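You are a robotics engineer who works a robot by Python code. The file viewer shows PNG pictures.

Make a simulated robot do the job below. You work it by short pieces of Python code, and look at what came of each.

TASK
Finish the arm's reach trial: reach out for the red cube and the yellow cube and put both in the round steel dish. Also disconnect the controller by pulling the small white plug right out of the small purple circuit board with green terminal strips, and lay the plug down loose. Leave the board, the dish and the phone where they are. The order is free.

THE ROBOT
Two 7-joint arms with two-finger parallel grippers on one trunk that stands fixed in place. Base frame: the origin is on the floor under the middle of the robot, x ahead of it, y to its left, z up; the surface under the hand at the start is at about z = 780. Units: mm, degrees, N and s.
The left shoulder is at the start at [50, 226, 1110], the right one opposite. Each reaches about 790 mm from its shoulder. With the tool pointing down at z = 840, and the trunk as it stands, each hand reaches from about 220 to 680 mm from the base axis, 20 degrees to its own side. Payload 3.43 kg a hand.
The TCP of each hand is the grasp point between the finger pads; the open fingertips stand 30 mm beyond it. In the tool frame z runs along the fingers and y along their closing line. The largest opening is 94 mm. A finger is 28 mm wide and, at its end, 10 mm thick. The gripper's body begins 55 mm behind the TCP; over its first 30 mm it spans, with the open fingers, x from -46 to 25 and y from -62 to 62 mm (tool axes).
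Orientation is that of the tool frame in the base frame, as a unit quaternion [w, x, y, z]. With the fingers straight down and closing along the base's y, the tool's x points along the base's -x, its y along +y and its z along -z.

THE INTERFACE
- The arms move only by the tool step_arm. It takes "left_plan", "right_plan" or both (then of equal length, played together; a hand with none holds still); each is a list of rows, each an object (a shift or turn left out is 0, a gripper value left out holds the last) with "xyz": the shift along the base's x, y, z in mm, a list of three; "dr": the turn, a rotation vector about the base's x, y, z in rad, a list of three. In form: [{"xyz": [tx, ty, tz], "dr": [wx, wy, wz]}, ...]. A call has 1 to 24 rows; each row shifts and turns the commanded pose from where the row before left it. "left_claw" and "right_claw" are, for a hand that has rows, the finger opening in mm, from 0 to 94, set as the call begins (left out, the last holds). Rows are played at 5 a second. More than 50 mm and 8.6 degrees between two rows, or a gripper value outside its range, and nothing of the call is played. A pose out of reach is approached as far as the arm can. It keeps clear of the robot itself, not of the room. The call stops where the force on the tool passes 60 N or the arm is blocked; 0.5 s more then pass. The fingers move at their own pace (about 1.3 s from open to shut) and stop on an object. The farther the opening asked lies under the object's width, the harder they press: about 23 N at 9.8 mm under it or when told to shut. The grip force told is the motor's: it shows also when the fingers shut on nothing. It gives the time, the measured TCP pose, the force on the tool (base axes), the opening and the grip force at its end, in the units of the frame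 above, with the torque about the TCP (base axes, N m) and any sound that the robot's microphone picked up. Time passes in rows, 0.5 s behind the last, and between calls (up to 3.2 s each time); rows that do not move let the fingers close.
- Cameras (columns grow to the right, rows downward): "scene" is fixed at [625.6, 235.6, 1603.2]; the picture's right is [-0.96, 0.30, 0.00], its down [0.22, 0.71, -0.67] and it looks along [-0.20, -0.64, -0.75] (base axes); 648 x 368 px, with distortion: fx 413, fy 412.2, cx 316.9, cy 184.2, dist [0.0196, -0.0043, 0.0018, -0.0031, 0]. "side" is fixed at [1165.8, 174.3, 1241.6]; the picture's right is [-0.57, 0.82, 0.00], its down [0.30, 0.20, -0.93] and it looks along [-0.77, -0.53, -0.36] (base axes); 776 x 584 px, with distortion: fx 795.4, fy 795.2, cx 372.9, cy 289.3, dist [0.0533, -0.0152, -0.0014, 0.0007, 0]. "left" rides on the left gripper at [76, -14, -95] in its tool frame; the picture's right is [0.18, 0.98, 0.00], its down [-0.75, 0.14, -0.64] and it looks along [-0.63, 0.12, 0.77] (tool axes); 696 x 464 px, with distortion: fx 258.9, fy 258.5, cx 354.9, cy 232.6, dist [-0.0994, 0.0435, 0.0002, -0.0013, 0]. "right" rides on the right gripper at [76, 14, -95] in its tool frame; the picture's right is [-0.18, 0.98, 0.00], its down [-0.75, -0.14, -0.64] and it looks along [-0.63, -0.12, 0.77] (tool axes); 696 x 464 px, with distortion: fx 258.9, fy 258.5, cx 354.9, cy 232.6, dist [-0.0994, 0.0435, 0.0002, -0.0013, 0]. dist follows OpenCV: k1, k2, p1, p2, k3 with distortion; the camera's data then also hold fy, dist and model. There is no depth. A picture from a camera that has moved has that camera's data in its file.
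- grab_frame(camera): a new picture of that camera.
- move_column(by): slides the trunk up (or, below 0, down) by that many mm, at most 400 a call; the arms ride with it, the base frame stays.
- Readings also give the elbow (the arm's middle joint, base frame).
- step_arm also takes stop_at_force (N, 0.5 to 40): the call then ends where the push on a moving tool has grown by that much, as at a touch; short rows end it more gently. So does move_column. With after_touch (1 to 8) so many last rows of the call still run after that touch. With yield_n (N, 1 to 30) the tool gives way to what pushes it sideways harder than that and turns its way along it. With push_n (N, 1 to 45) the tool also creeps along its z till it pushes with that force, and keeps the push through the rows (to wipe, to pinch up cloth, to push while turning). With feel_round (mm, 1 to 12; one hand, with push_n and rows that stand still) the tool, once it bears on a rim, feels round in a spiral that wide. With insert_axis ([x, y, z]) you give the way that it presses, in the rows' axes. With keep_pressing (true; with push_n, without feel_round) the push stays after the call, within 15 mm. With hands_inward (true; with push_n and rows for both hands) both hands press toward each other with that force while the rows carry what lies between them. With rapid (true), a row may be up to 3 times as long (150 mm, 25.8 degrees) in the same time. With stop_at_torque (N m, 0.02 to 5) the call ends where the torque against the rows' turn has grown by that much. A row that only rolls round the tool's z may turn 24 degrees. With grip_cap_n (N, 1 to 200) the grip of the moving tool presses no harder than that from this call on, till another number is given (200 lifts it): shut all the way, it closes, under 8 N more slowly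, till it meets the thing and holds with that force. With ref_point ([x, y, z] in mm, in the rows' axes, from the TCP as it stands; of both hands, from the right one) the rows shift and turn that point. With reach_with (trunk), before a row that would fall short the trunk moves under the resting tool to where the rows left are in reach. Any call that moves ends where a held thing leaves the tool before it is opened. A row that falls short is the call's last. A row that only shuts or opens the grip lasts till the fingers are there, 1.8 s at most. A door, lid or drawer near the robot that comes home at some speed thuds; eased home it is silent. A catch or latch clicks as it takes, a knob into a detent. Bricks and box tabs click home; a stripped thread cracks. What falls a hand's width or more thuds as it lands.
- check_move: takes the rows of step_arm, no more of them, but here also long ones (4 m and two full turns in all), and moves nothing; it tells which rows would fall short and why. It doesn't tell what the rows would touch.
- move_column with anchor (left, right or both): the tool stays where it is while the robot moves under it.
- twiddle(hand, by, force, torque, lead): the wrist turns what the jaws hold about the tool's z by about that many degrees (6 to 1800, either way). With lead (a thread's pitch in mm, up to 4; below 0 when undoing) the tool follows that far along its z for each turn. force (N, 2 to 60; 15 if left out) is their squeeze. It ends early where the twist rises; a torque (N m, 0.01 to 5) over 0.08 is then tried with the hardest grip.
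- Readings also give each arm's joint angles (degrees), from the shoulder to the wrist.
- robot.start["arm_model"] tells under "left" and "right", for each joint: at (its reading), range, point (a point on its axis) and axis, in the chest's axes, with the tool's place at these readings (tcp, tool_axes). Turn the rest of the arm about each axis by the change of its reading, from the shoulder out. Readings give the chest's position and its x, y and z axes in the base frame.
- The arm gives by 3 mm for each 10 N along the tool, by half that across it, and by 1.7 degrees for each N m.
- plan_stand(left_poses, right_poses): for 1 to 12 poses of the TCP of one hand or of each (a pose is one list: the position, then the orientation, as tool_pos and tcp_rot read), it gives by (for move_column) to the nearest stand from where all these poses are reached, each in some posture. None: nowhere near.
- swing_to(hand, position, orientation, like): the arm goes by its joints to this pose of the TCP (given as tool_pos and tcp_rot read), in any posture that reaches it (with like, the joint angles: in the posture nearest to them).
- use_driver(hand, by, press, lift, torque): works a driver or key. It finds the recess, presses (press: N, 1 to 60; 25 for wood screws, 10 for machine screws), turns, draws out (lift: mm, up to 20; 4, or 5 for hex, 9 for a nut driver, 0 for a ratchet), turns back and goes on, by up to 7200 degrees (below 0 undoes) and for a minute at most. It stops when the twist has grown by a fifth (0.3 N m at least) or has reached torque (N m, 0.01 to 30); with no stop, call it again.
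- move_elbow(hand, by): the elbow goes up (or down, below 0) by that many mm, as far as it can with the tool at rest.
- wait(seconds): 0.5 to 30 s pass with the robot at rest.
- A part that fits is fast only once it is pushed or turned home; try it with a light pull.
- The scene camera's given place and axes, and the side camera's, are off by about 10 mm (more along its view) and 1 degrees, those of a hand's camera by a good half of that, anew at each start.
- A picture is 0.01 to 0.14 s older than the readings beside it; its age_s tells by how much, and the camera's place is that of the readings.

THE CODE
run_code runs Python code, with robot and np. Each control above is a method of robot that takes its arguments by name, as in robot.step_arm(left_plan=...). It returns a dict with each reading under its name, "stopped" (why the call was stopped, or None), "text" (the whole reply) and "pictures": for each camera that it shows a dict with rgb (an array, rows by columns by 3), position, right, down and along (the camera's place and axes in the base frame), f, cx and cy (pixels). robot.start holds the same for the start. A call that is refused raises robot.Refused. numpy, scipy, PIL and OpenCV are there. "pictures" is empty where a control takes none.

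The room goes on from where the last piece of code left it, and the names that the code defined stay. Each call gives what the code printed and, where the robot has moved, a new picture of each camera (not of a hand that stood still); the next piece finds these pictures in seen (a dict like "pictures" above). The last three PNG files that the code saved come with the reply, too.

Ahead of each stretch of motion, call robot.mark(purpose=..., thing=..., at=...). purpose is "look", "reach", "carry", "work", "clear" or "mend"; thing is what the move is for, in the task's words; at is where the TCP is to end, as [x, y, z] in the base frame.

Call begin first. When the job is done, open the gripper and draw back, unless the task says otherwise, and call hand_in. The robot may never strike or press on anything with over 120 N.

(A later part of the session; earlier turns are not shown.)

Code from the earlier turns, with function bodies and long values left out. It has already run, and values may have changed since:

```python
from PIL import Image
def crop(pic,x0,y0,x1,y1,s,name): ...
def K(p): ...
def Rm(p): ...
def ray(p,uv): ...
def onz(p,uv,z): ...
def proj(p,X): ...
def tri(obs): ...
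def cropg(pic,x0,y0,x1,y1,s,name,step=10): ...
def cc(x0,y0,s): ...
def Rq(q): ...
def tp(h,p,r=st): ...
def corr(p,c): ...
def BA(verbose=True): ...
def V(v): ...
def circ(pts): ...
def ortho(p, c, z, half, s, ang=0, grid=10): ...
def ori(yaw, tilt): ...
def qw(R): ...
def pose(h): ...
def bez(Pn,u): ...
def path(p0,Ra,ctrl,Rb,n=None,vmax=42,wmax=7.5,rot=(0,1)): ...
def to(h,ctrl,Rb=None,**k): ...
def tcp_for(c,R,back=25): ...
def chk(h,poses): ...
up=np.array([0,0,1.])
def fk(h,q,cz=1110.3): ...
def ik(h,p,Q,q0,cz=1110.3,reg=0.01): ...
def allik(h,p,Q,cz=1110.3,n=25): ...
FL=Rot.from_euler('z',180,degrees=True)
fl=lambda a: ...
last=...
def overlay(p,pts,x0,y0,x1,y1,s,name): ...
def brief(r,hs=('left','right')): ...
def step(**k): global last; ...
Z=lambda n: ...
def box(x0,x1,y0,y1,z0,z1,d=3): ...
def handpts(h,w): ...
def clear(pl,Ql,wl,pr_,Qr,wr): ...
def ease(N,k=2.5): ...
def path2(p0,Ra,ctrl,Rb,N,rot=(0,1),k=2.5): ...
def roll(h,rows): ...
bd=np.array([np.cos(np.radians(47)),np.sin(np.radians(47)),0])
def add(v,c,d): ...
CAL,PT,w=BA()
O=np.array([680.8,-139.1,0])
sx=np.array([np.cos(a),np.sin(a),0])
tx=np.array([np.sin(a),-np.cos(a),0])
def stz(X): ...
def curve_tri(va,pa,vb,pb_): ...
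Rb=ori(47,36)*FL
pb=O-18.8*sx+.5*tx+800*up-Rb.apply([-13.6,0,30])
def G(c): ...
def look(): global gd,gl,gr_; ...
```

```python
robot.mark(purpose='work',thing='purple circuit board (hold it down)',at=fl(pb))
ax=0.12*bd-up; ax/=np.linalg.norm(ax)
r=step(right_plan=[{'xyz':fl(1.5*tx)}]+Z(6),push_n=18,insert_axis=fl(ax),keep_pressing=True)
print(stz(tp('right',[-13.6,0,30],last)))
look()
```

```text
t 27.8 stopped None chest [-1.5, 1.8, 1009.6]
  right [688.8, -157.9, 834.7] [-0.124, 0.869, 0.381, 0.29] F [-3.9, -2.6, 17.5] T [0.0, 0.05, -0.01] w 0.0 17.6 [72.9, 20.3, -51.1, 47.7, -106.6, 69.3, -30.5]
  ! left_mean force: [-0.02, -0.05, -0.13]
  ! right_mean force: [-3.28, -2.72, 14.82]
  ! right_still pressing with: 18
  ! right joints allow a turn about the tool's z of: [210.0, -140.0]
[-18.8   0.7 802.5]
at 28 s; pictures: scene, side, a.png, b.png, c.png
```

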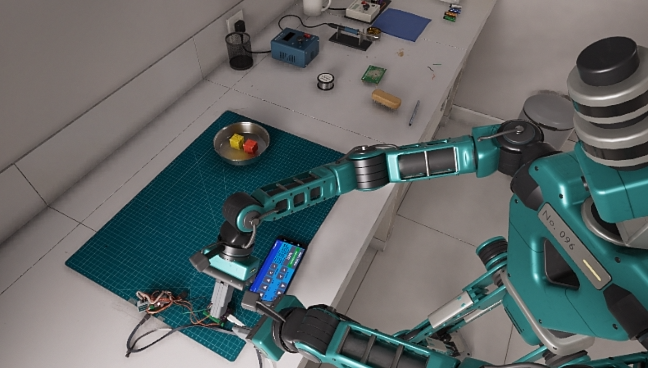

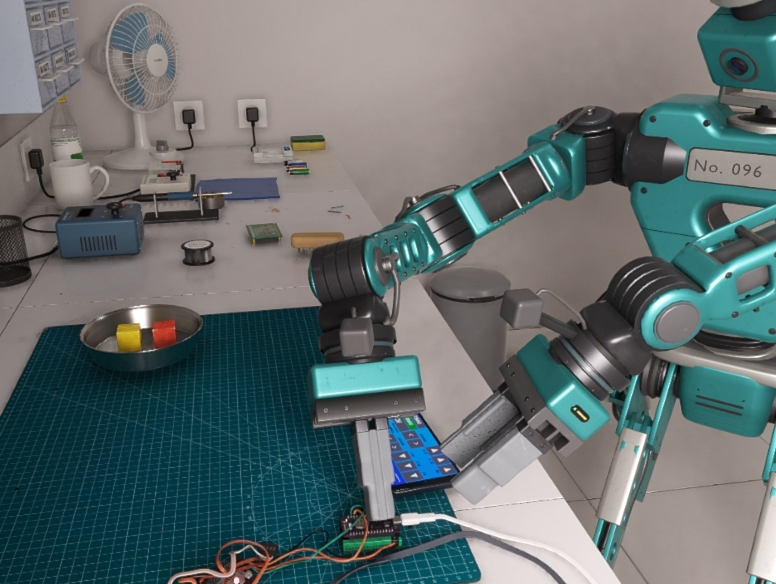

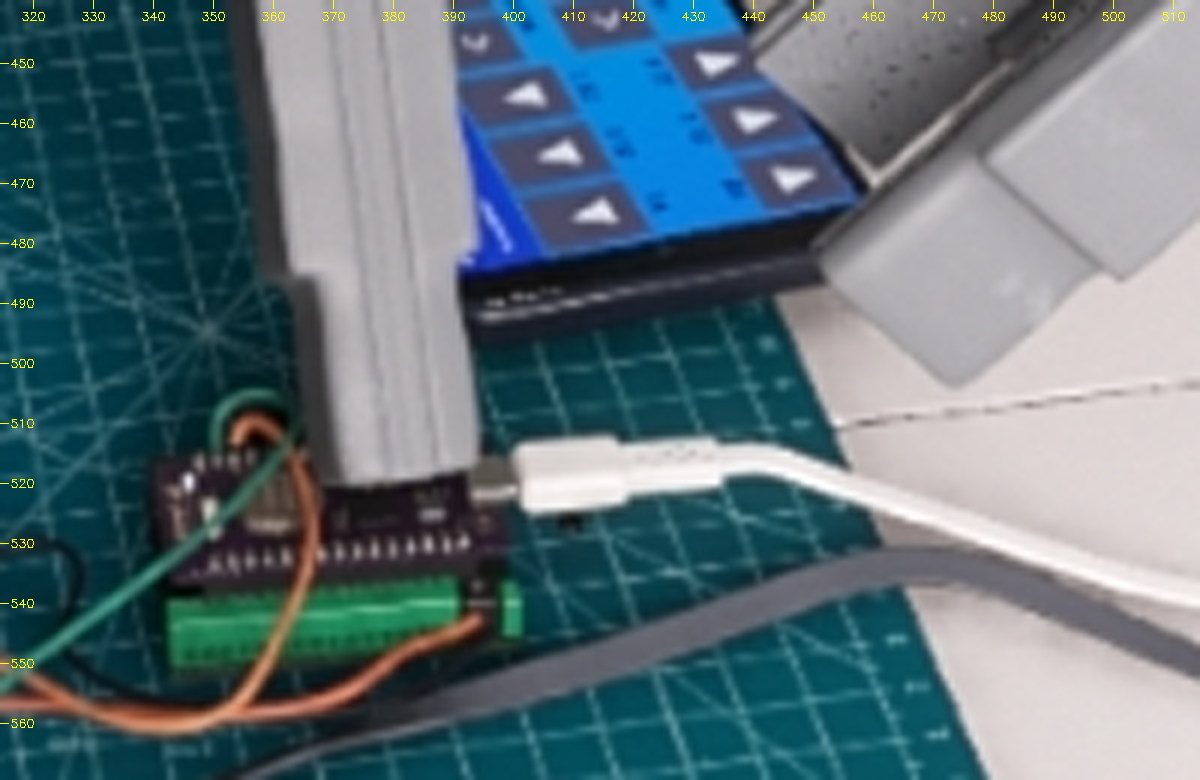

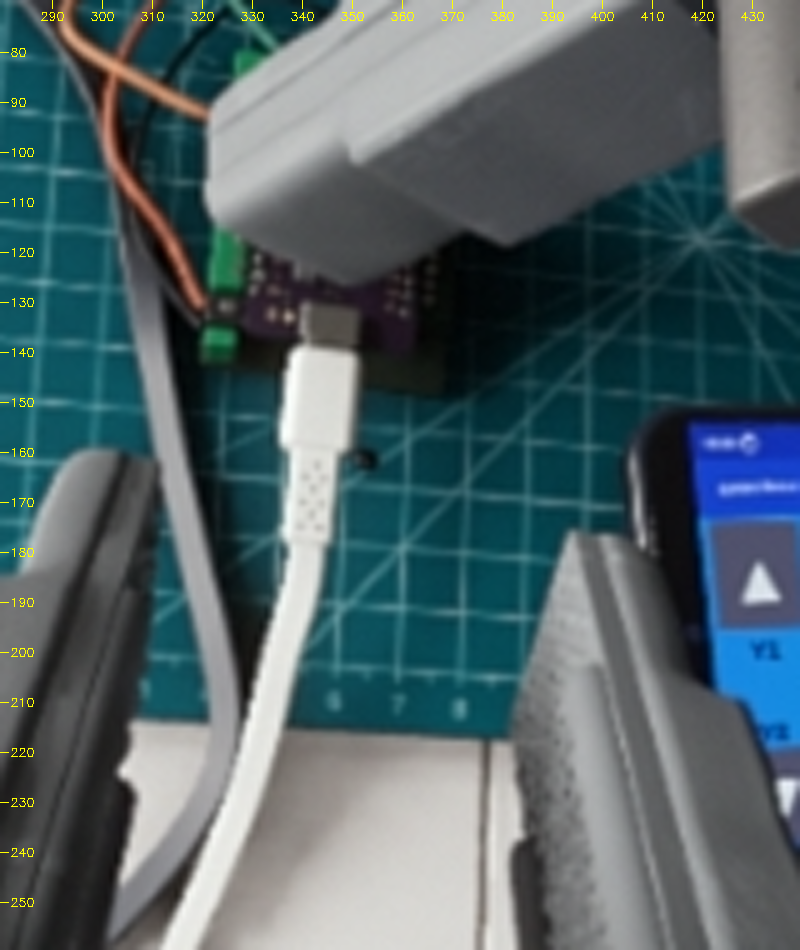

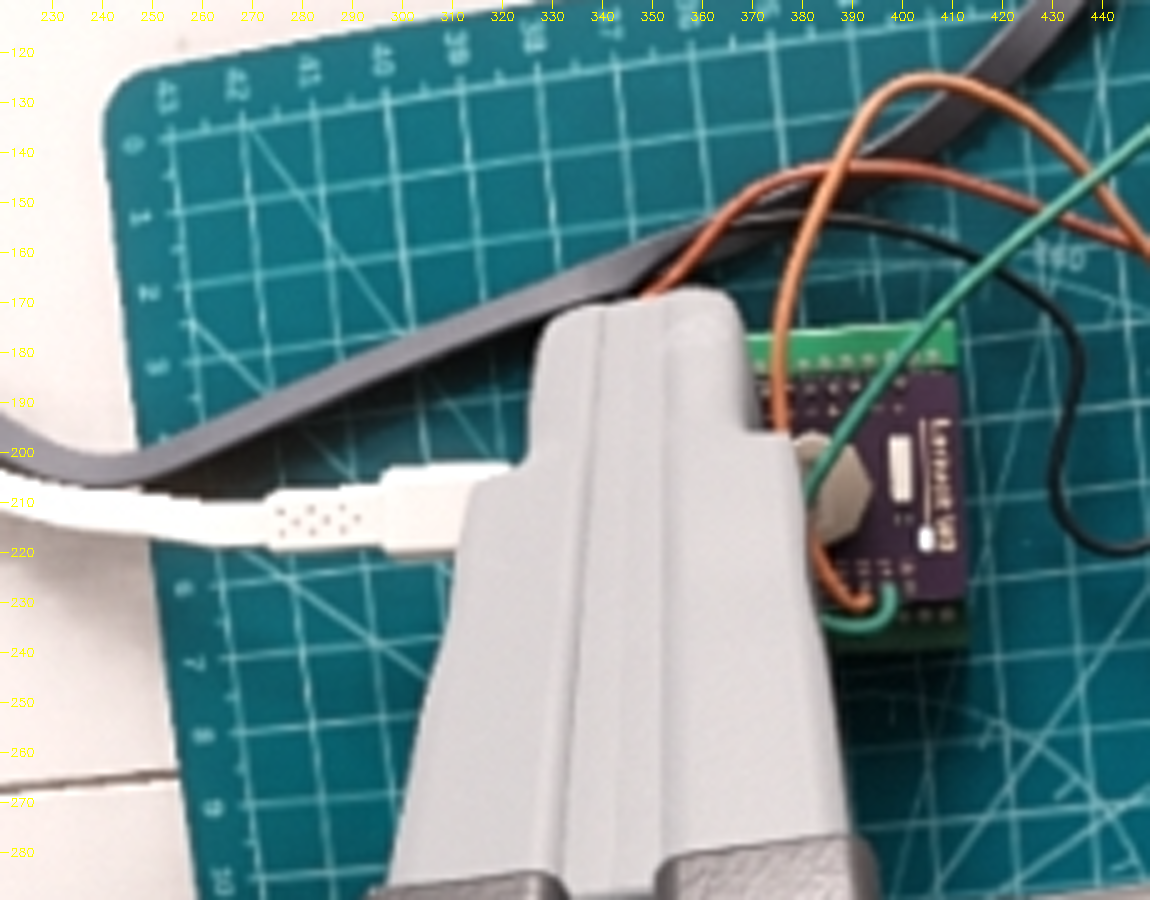

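```python
cd=cc(315,440,6); cl_=cc(280,70,5); cr=cc(220,110,5)
pf,e1=tri([(gd,cd(516,478)),(gl,cl_(326,350))]); pk,e2=tri([(gd,cd(621,474)),(gl,cl_(316,448)),(gr_,cr(383,511))]); pe,e3=tri([(gd,cd(721,463)),(gl,cl_(307,543)),(gr_,cr(268,522))])
print(stz(pf),e1,stz(pk),e2,stz(pe),e3)
toff=(stz(pf)[1]+stz(pk)[1])/2
Rp=ori(-49,44)*FL; pp=O-3*sx+toff*tx+(790.3+27.2*np.sin(np.radians(44)))*up-Rp.apply([13.6,0,30])
print(pp,clear(pp,Rp,22,*pose('right'),0))
if abs(toff)<3:
    robot.mark(purpose='reach',thing='small white plug',at=fl(pp))
    r=step(left_plan=to('left',[pp+22*up+8*sx,pp],Rp,n=8),left_claw=23)
    brief(r,['right'])
    print(stz(tp('left',[13.6,0,30],last)),stz(tp('left',[-13.6,0,30],last)))
    look()
```

```text
[ -0.9   1.8 800.7] [0.5, 0.5] [ 14.9   2.6 800.9] [0.6, 1.4, 1.1] [ 29.5   2.1 801. ] [0.4, 1.1, 0.9]
[ 664.3 -116.8  821.3] {'fing-fing': 5, 'fing-body': 25, 'fing-cam': 101, 'body-fing': 53, 'body-body': 10, 'body-cam': 90, 'cam-fing': 68, 'cam-body': 41, 'cam-cam': 31}
t 30.1 stopped None chest [-1.4, 1.8, 1009.6]
  left [661.8, -120.4, 821.4] [0.155, 0.845, -0.382, 0.341] F [-0.2, 0.8, 0.7] T [0.01, -0.04, 0.03] w 23.9 0.1 [94.4, -11.7, -124.6, 33.2, -44.3, 32.5, -17.6]
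  ! right_still pressing with: 18
  ! left joints allow a turn about the tool's z of: [160.0, -200.0]
t 30.1 stopped None chest [-1.4, 1.8, 1009.6]
  right [689.2, -157.5, 834.7] [-0.123, 0.869, 0.379, 0.292] F [-2.6, -2.9, 17.3] T [0.03, -0.03, -0.03] w 0.0 18.3 [72.9, 20.3, -51.1, 47.7, -106.6, 69.1, -30.5]
  ! right_still pressing with: 18
  ! left joints allow a turn about the tool's z of: [160.0, -200.0]
[ -4.   -1.9 809.3] [ 15.5  -2.1 790.4]
at 30 s; pictures: scene, left, side, a.png, b.png, c.png
```

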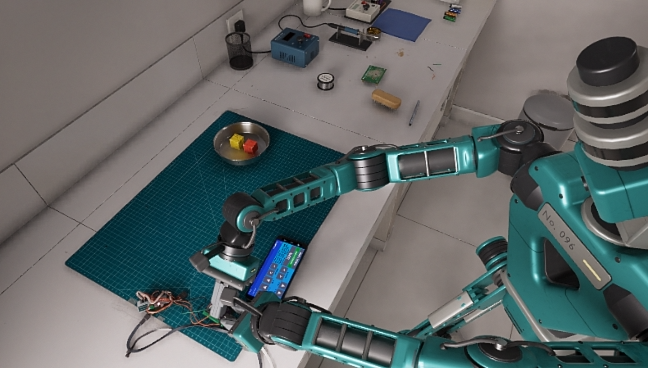

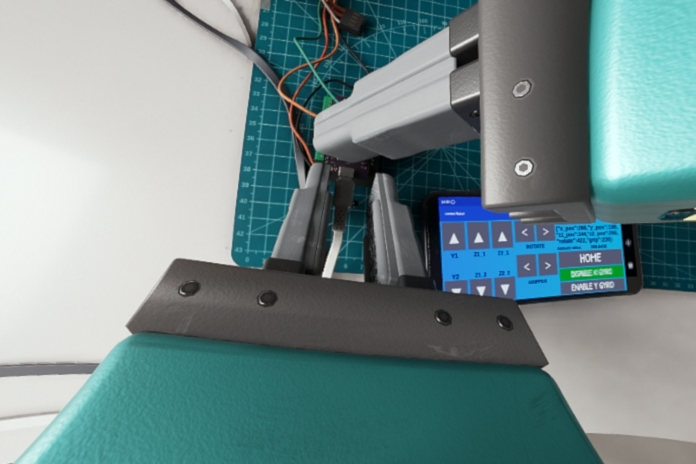

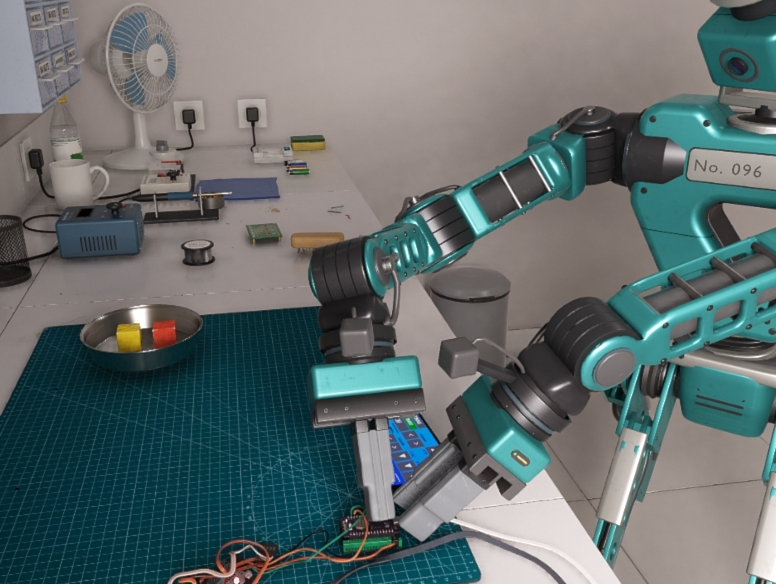

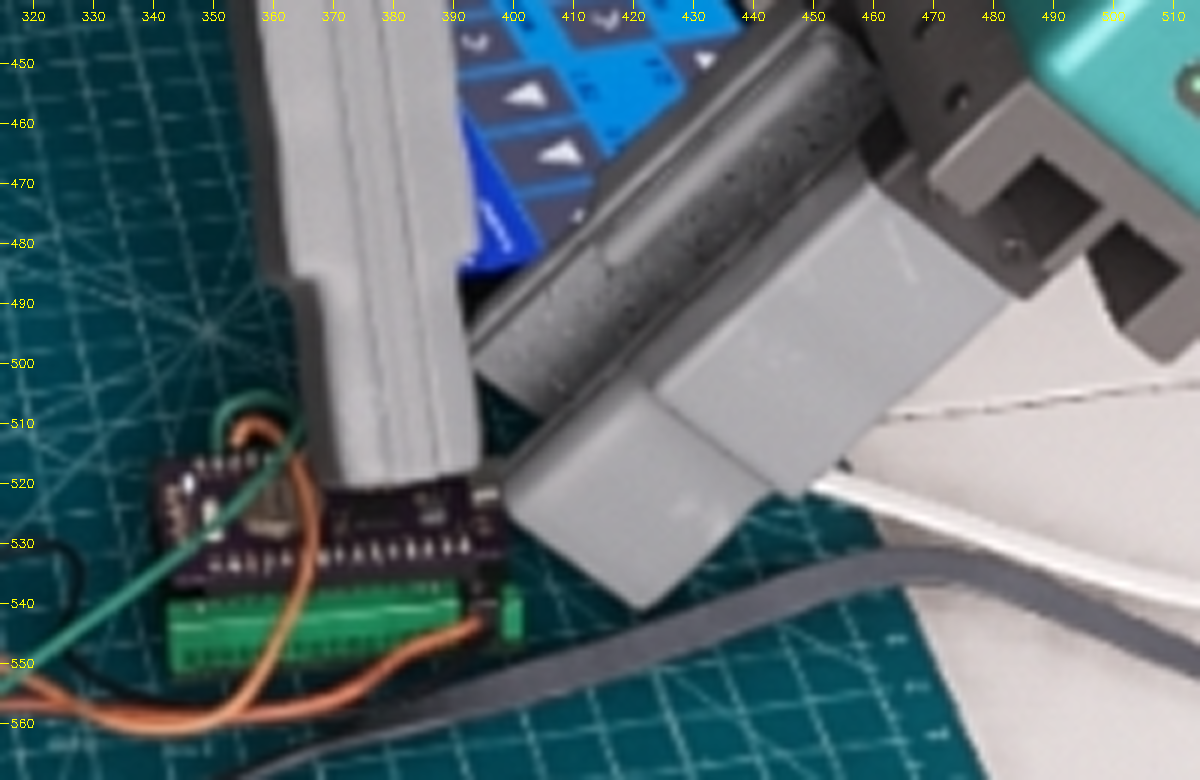

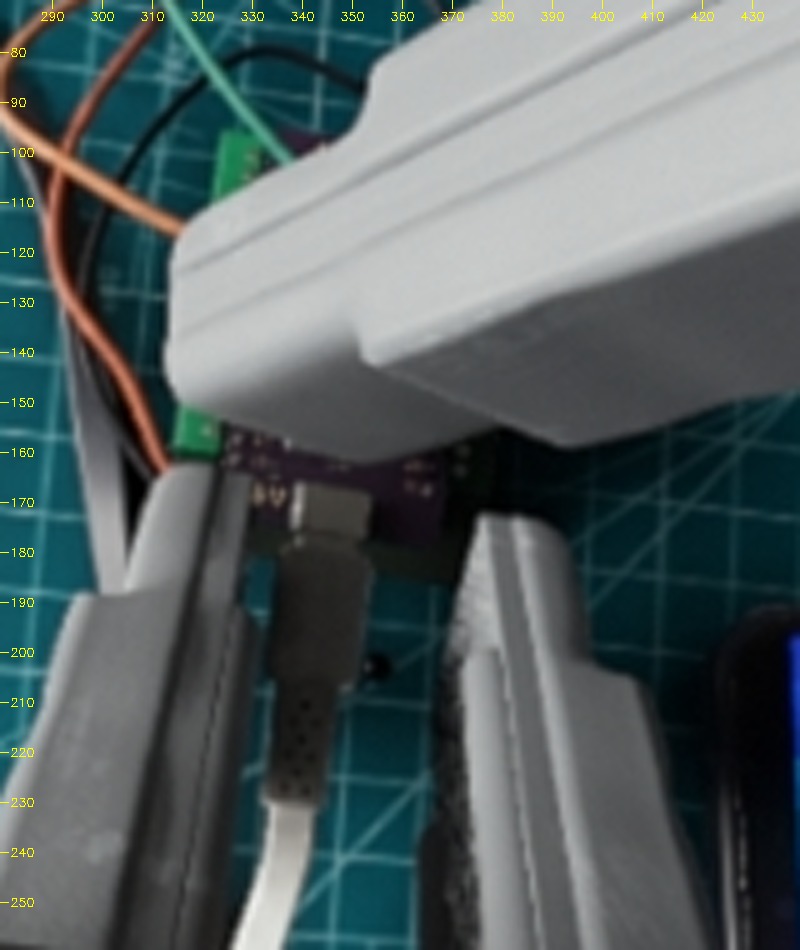

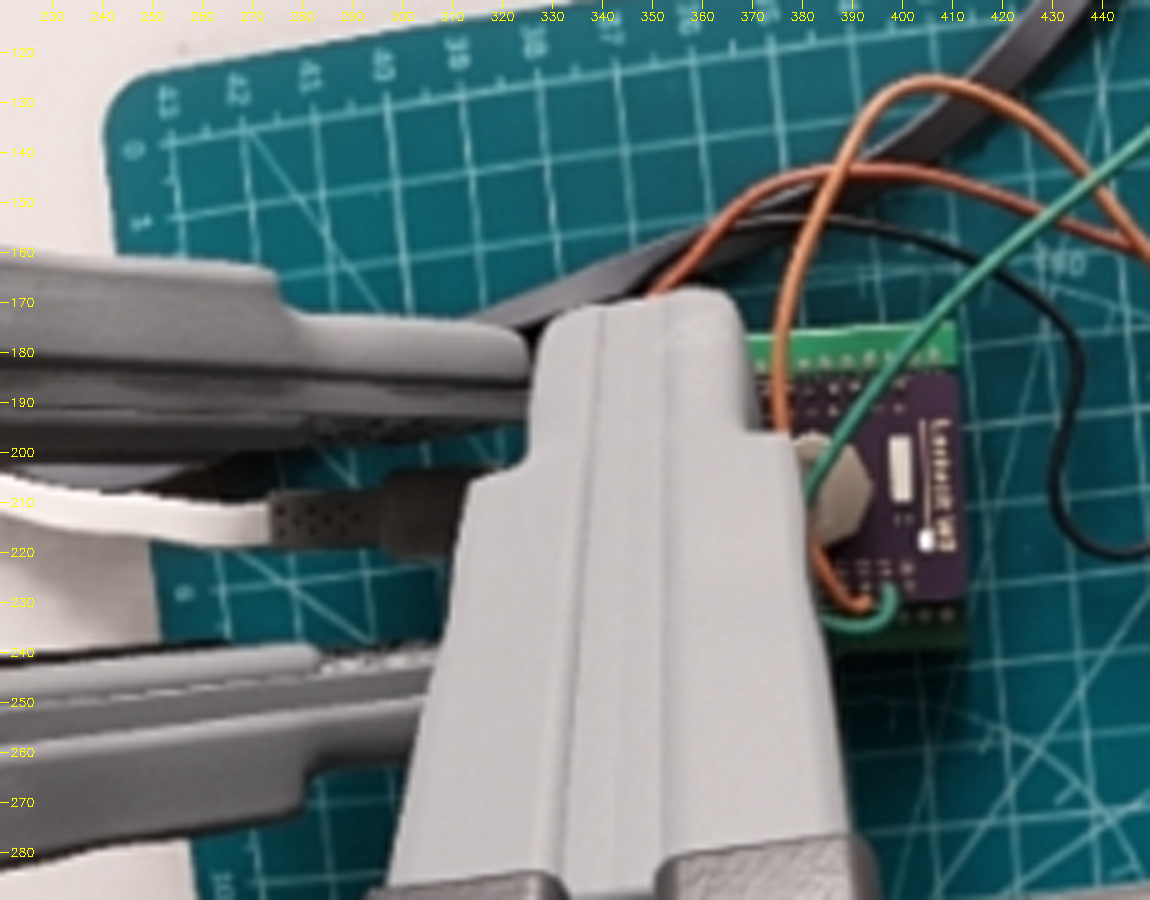

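```python
p,R=pose('left')
for n,uv in(('sock',(332,505)),('front',(327,552)),('back',(314,680)),('relief',(293,798))):
    X=onz(gl,cl_(*uv),802); print(n,stz(X),R.inv().apply(X-p))
for y in(-11.95,11.95): u=proj(gl,tp('left',[13.6,y,30],last))[0]; print((u-[280,70]+.5)*5)
print(stz(tri([(gl,cl_(293,798)),(gr_,cr(270,522))])[0]))
Image.fromarray(np.hstack([ortho(g,O+10*sx,802,40,7,131) for g in(gl,gr_)])).save('a.png')
```

```text
sock [ -5.6   3.1 802. ] [ 9.7 -5.  36.3]
front [ -0.1   2.8 802. ] [ 5.7 -4.8 32.5]
back [ 14.8   2.2 802. ] [-5.  -4.3 22.2]
relief [ 28.4   2.7 802. ] [-14.7  -4.8  12.7]
[272.6 489.1]
[487.6 525.5]
[ 28.5   3.1 803.7]
at 30 s; pictures: a.png
```

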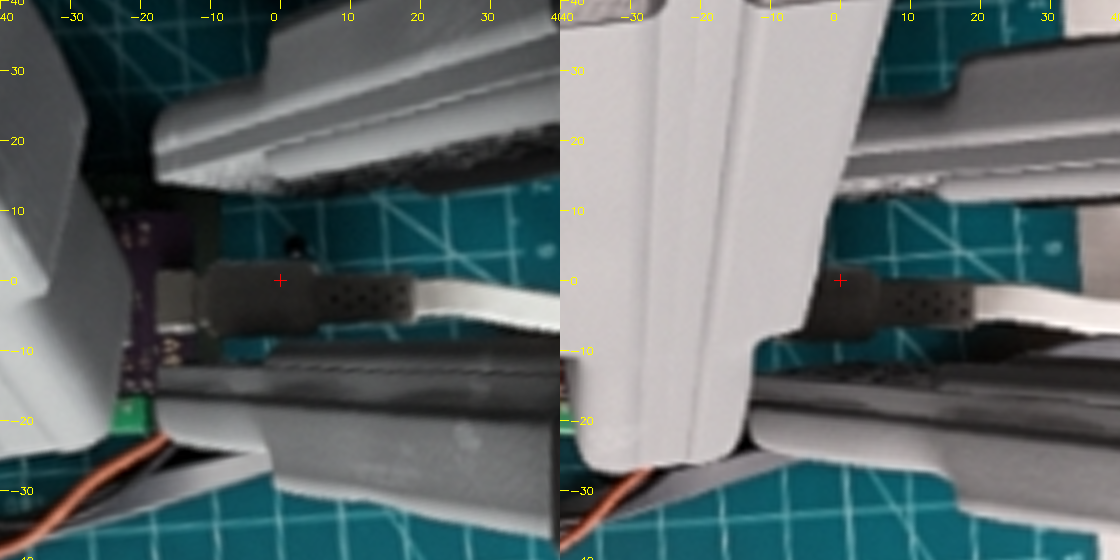

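```python
robot.mark(purpose='reach',thing='small white plug',at=fl(pose('left')[0]+4*tx))
r=step(left_plan=[{'xyz':fl(4*tx+.3*sx)}],left_claw=19)
c=stz(tp('left',[0,0,28],last)); print(c)
if abs(c[1]-2.3)<1.6:
    r=step(left_plan=Z(2),left_claw=0); brief(r,['right'])
    print(stz(tp('left',[0,0,28],last)))
look()
```

```text
t 32.0 stopped None chest [-1.4, 1.8, 1009.6]
  left [668.2, -116.7, 820.1] [0.154, 0.845, -0.382, 0.341] F [-0.6, 0.6, -0.3] T [-0.01, 0.02, -0.02] w 18.4 0.0 [93.4, -11.9, -123.8, 31.1, -44.0, 33.4, -19.5]
  ! right_still pressing with: 18
  ! left joints allow a turn about the tool's z of: [150.0, -200.0]
[  5.7   5.3 799.9]
at 32 s; pictures: scene, left, side, a.png, b.png, c.png
```

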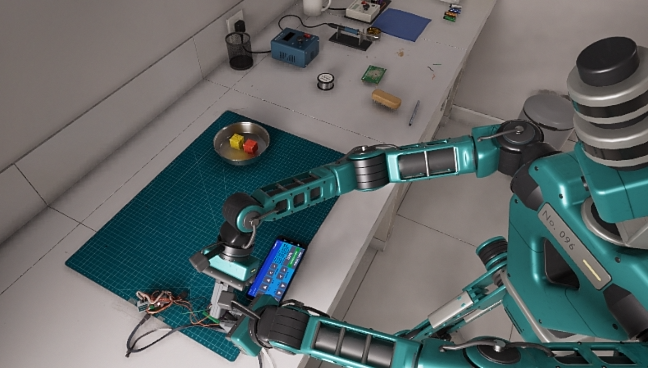

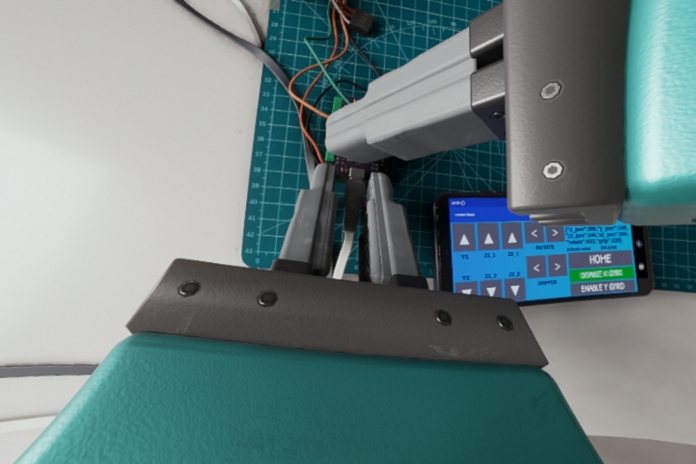

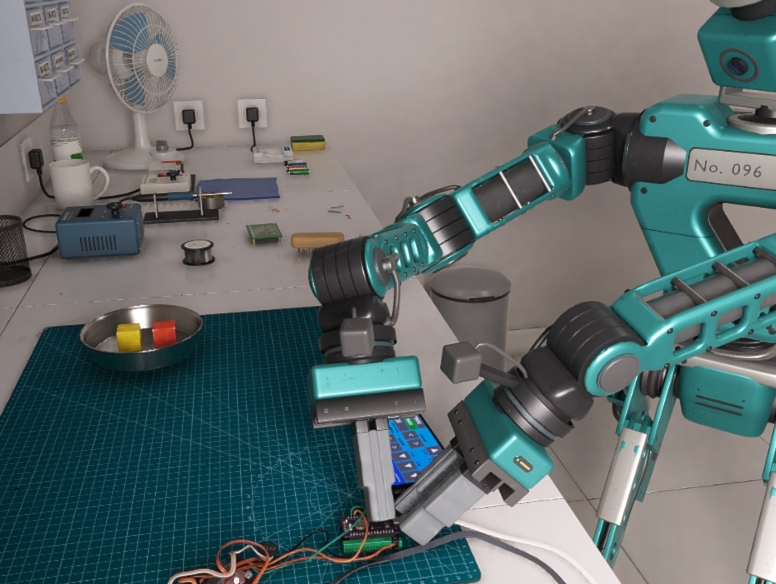

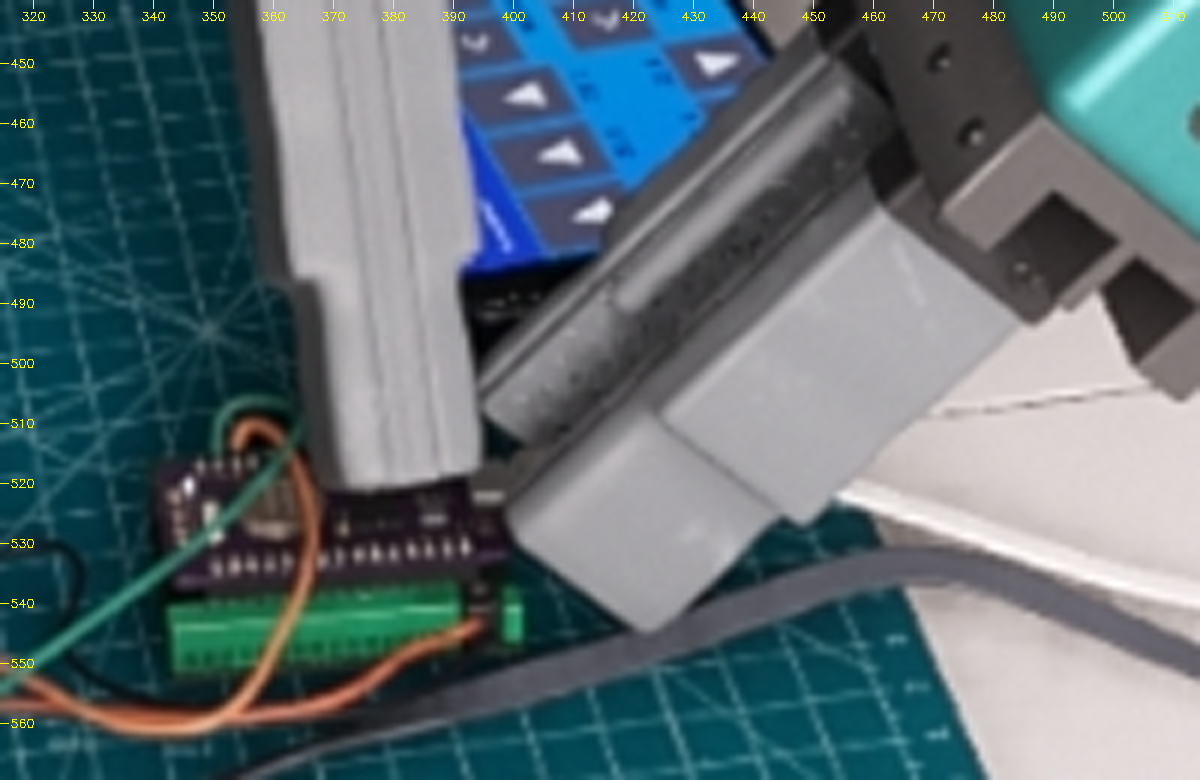

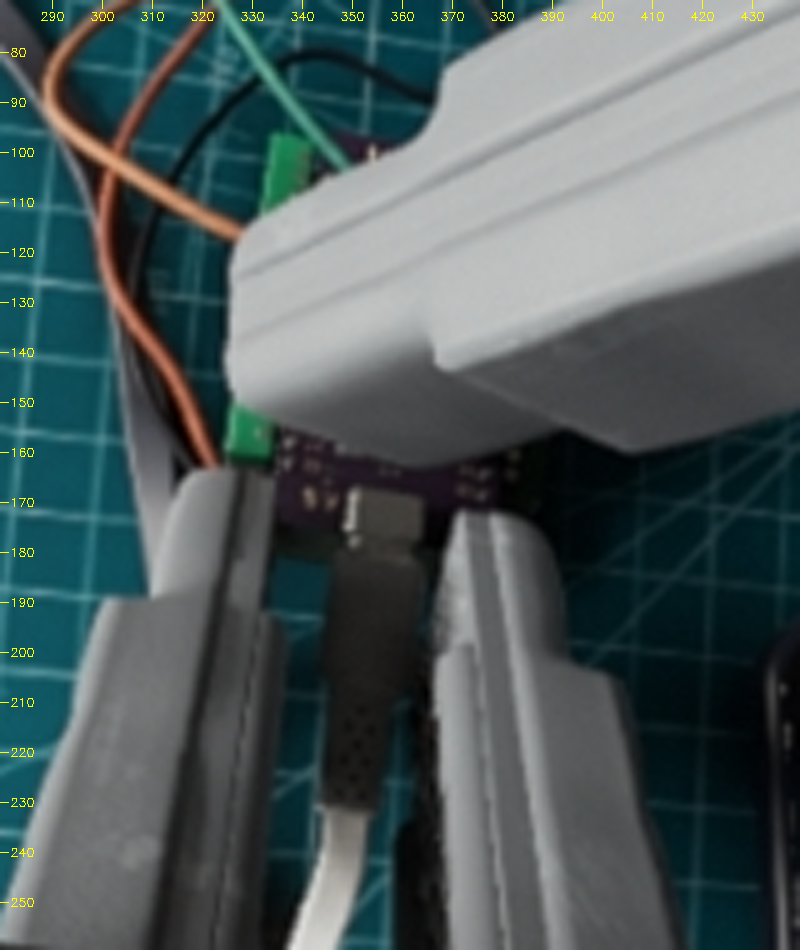

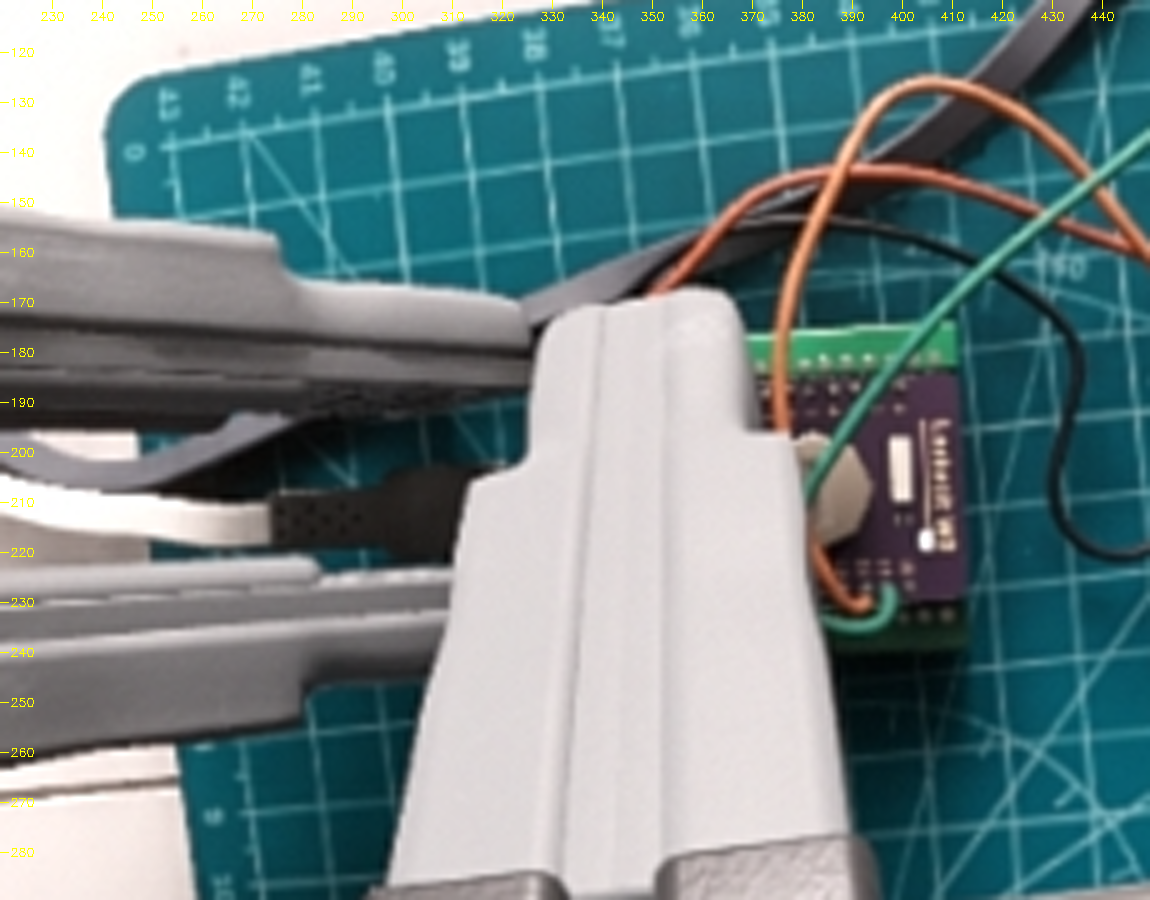

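```python
r=step(left_plan=[{'xyz':fl(-1.5*tx+.5*up)}]+Z(6),left_claw=0,grip_cap_n=25,yield_n=2); brief(r,['right'])
print(stz(tp('left',[0,0,28],last)),stz(tp('left',[-13.6,0,30],last)))
look()
```

```text
t 33.5 stopped None chest [-1.3, 1.7, 1009.6]
  left [666.0, -117.2, 820.9] [0.157, 0.844, -0.383, 0.341] F [1.0, -2.0, 0.2] T [-0.03, 0.06, -0.04] w 10.1 22.7 [93.6, -12.0, -123.9, 31.4, -44.1, 33.4, -19.0]
  ! left_mean force: [0.77, -1.75, 0.03]
  ! right_mean force: [-1.52, -1.08, 16.99]
  ! right_still pressing with: 18
  ! left joints allow a turn about the tool's z of: [160.0, -200.0]
t 33.5 stopped None chest [-1.3, 1.7, 1009.6]
  right [689.3, -157.0, 834.8] [-0.125, 0.869, 0.38, 0.292] F [-1.1, -1.0, 17.5] T [0.06, -0.05, -0.01] w 0.0 18.1 [72.9, 20.3, -51.1, 47.7, -106.6, 69.0, -30.5]
  ! left_mean force: [0.77, -1.75, 0.03]
  ! right_mean force: [-1.52, -1.08, 16.99]
  ! right_still pressing with: 18
  ! left joints allow a turn about the tool's z of: [160.0, -200.0]
[  6.8   3.2 800.8] [ 15.1   3.1 789.9]
at 34 s; pictures: scene, left, side, a.png, b.png, c.png
```

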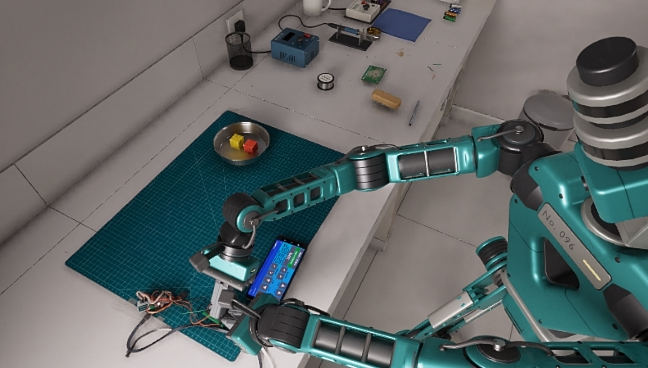

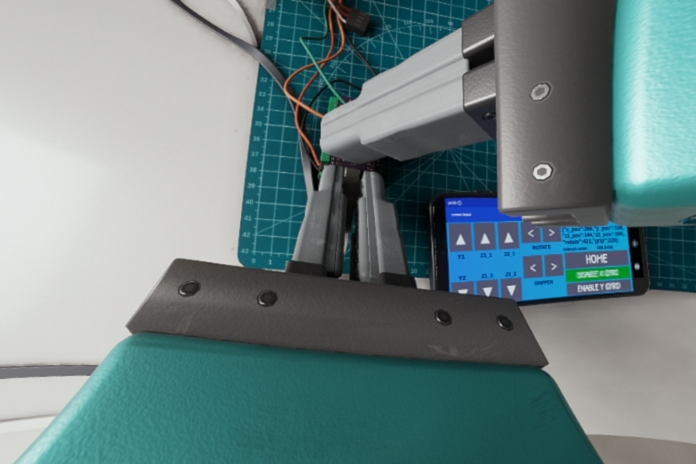

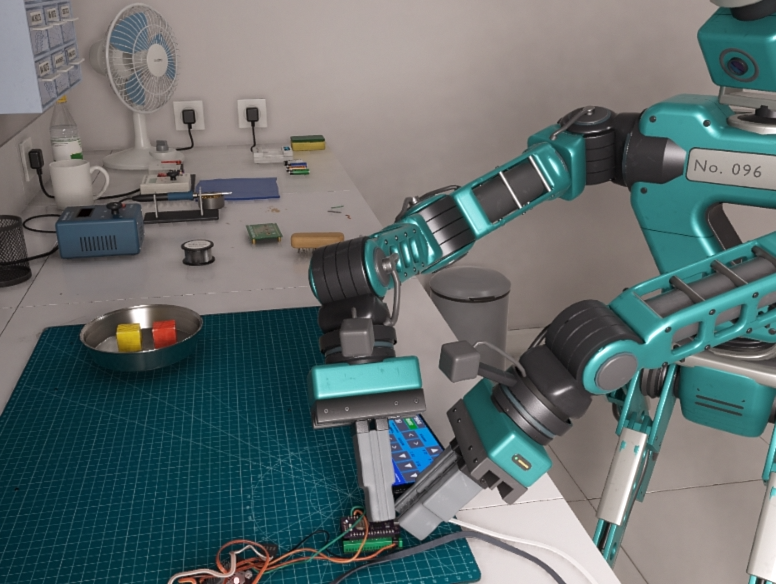

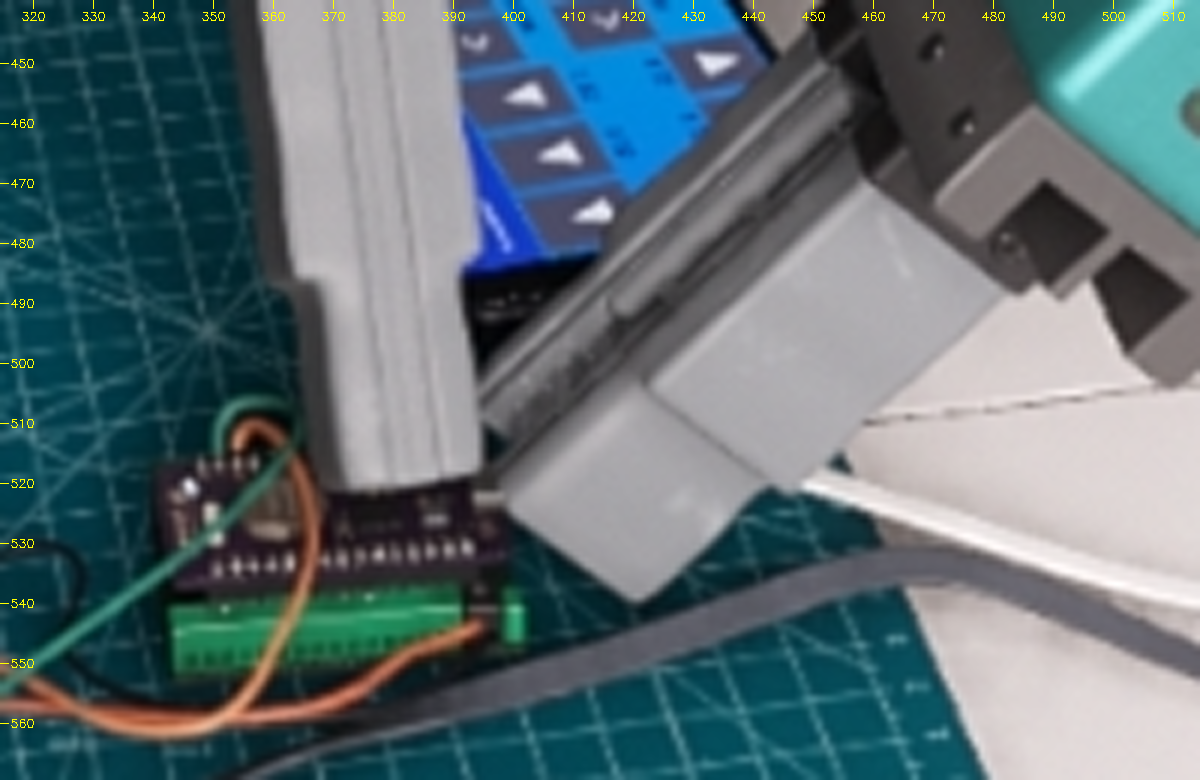

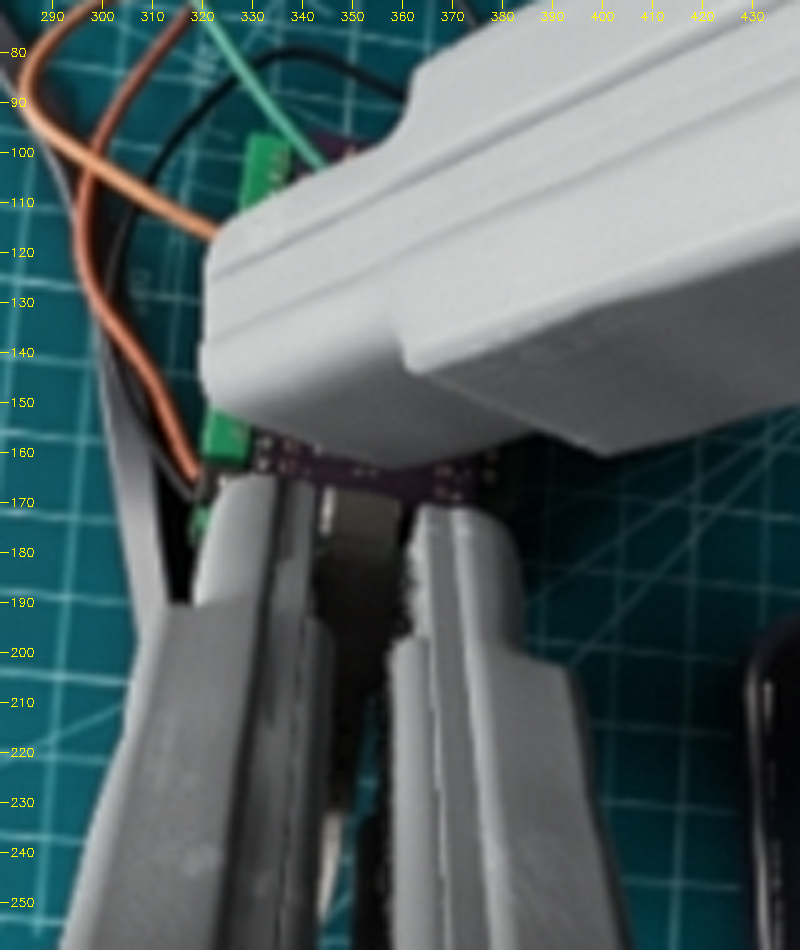

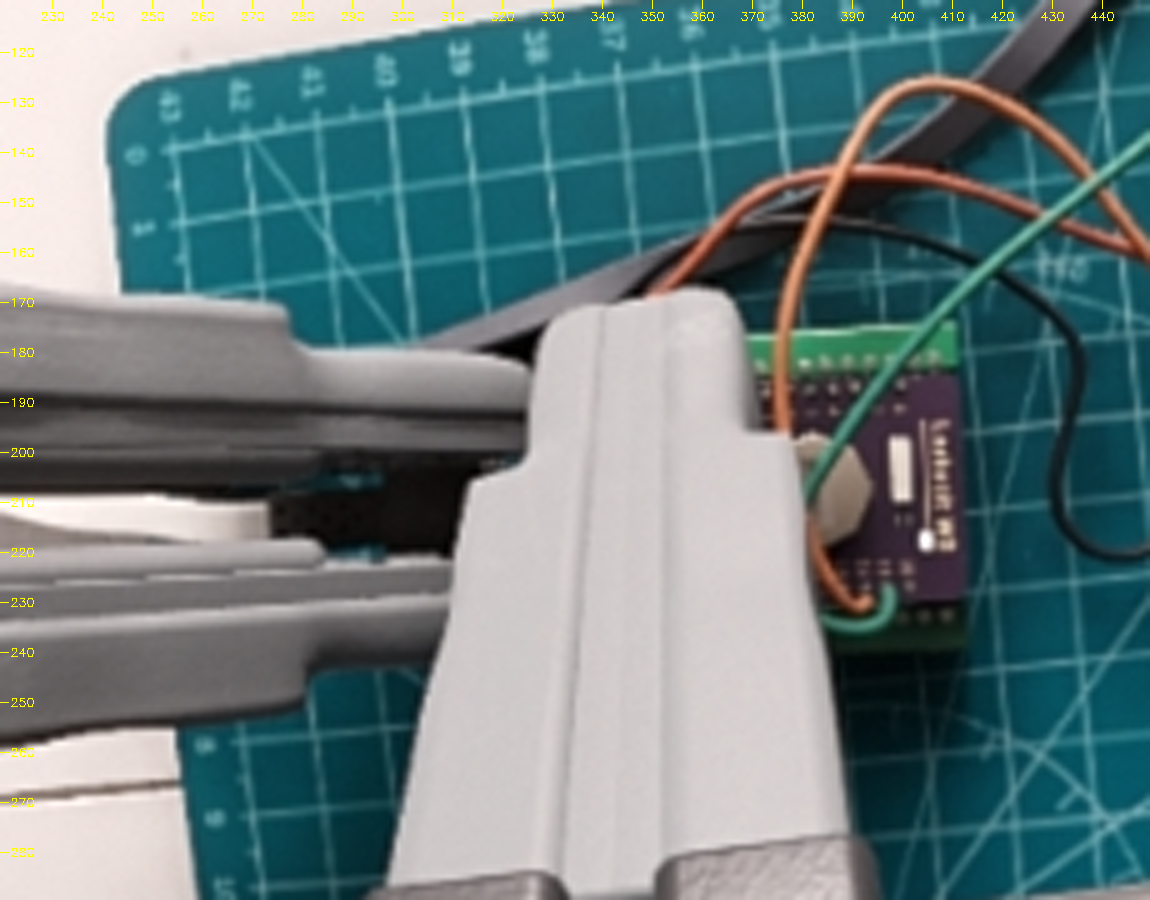

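```python
p,_=pose('left')
robot.mark(purpose='work',thing='small white plug',at=fl(p+19*sx))
r=step(left_plan=[{'xyz':fl(d*sx)} for d in(1,1.5,2,2,2,2,2.5,3,3)],stop_at_force=26); brief(r,['right'])
print(stz(tp('left',[0,0,28],last)),stz(tp('right',[-13.6,0,30],last)))
look()
```

```text
t 35.7 stopped None chest [-1.5, 2.0, 1009.6]
  left [653.2, -101.6, 822.3] [0.154, 0.845, -0.382, 0.34] F [0.7, -0.4, 0.0] T [0.03, 0.01, 0.01] w 10.1 23.2 [98.3, -6.7, -127.0, 44.2, -45.7, 28.0, -13.2]
  ! right_still pressing with: 18
  ! left joints allow a turn about the tool's z of: [160.0, -200.0]
  ! heard: pop
t 35.7 stopped None chest [-1.5, 2.0, 1009.6]
  right [689.5, -157.4, 834.3] [-0.126, 0.868, 0.381, 0.293] F [-1.5, -0.8, 18.6] T [0.03, -0.08, 0.0] w 0.0 18.2 [72.9, 20.2, -51.0, 47.5, -106.5, 69.0, -30.8]
  ! right_still pressing with: 18
  ! left joints allow a turn about the tool's z of: [160.0, -200.0]
  ! heard: pop
[ 27.    3.9 802.1] [-18.9   1.8 802.2]
at 36 s; pictures: scene, left, side, a.png, b.png, c.png
```

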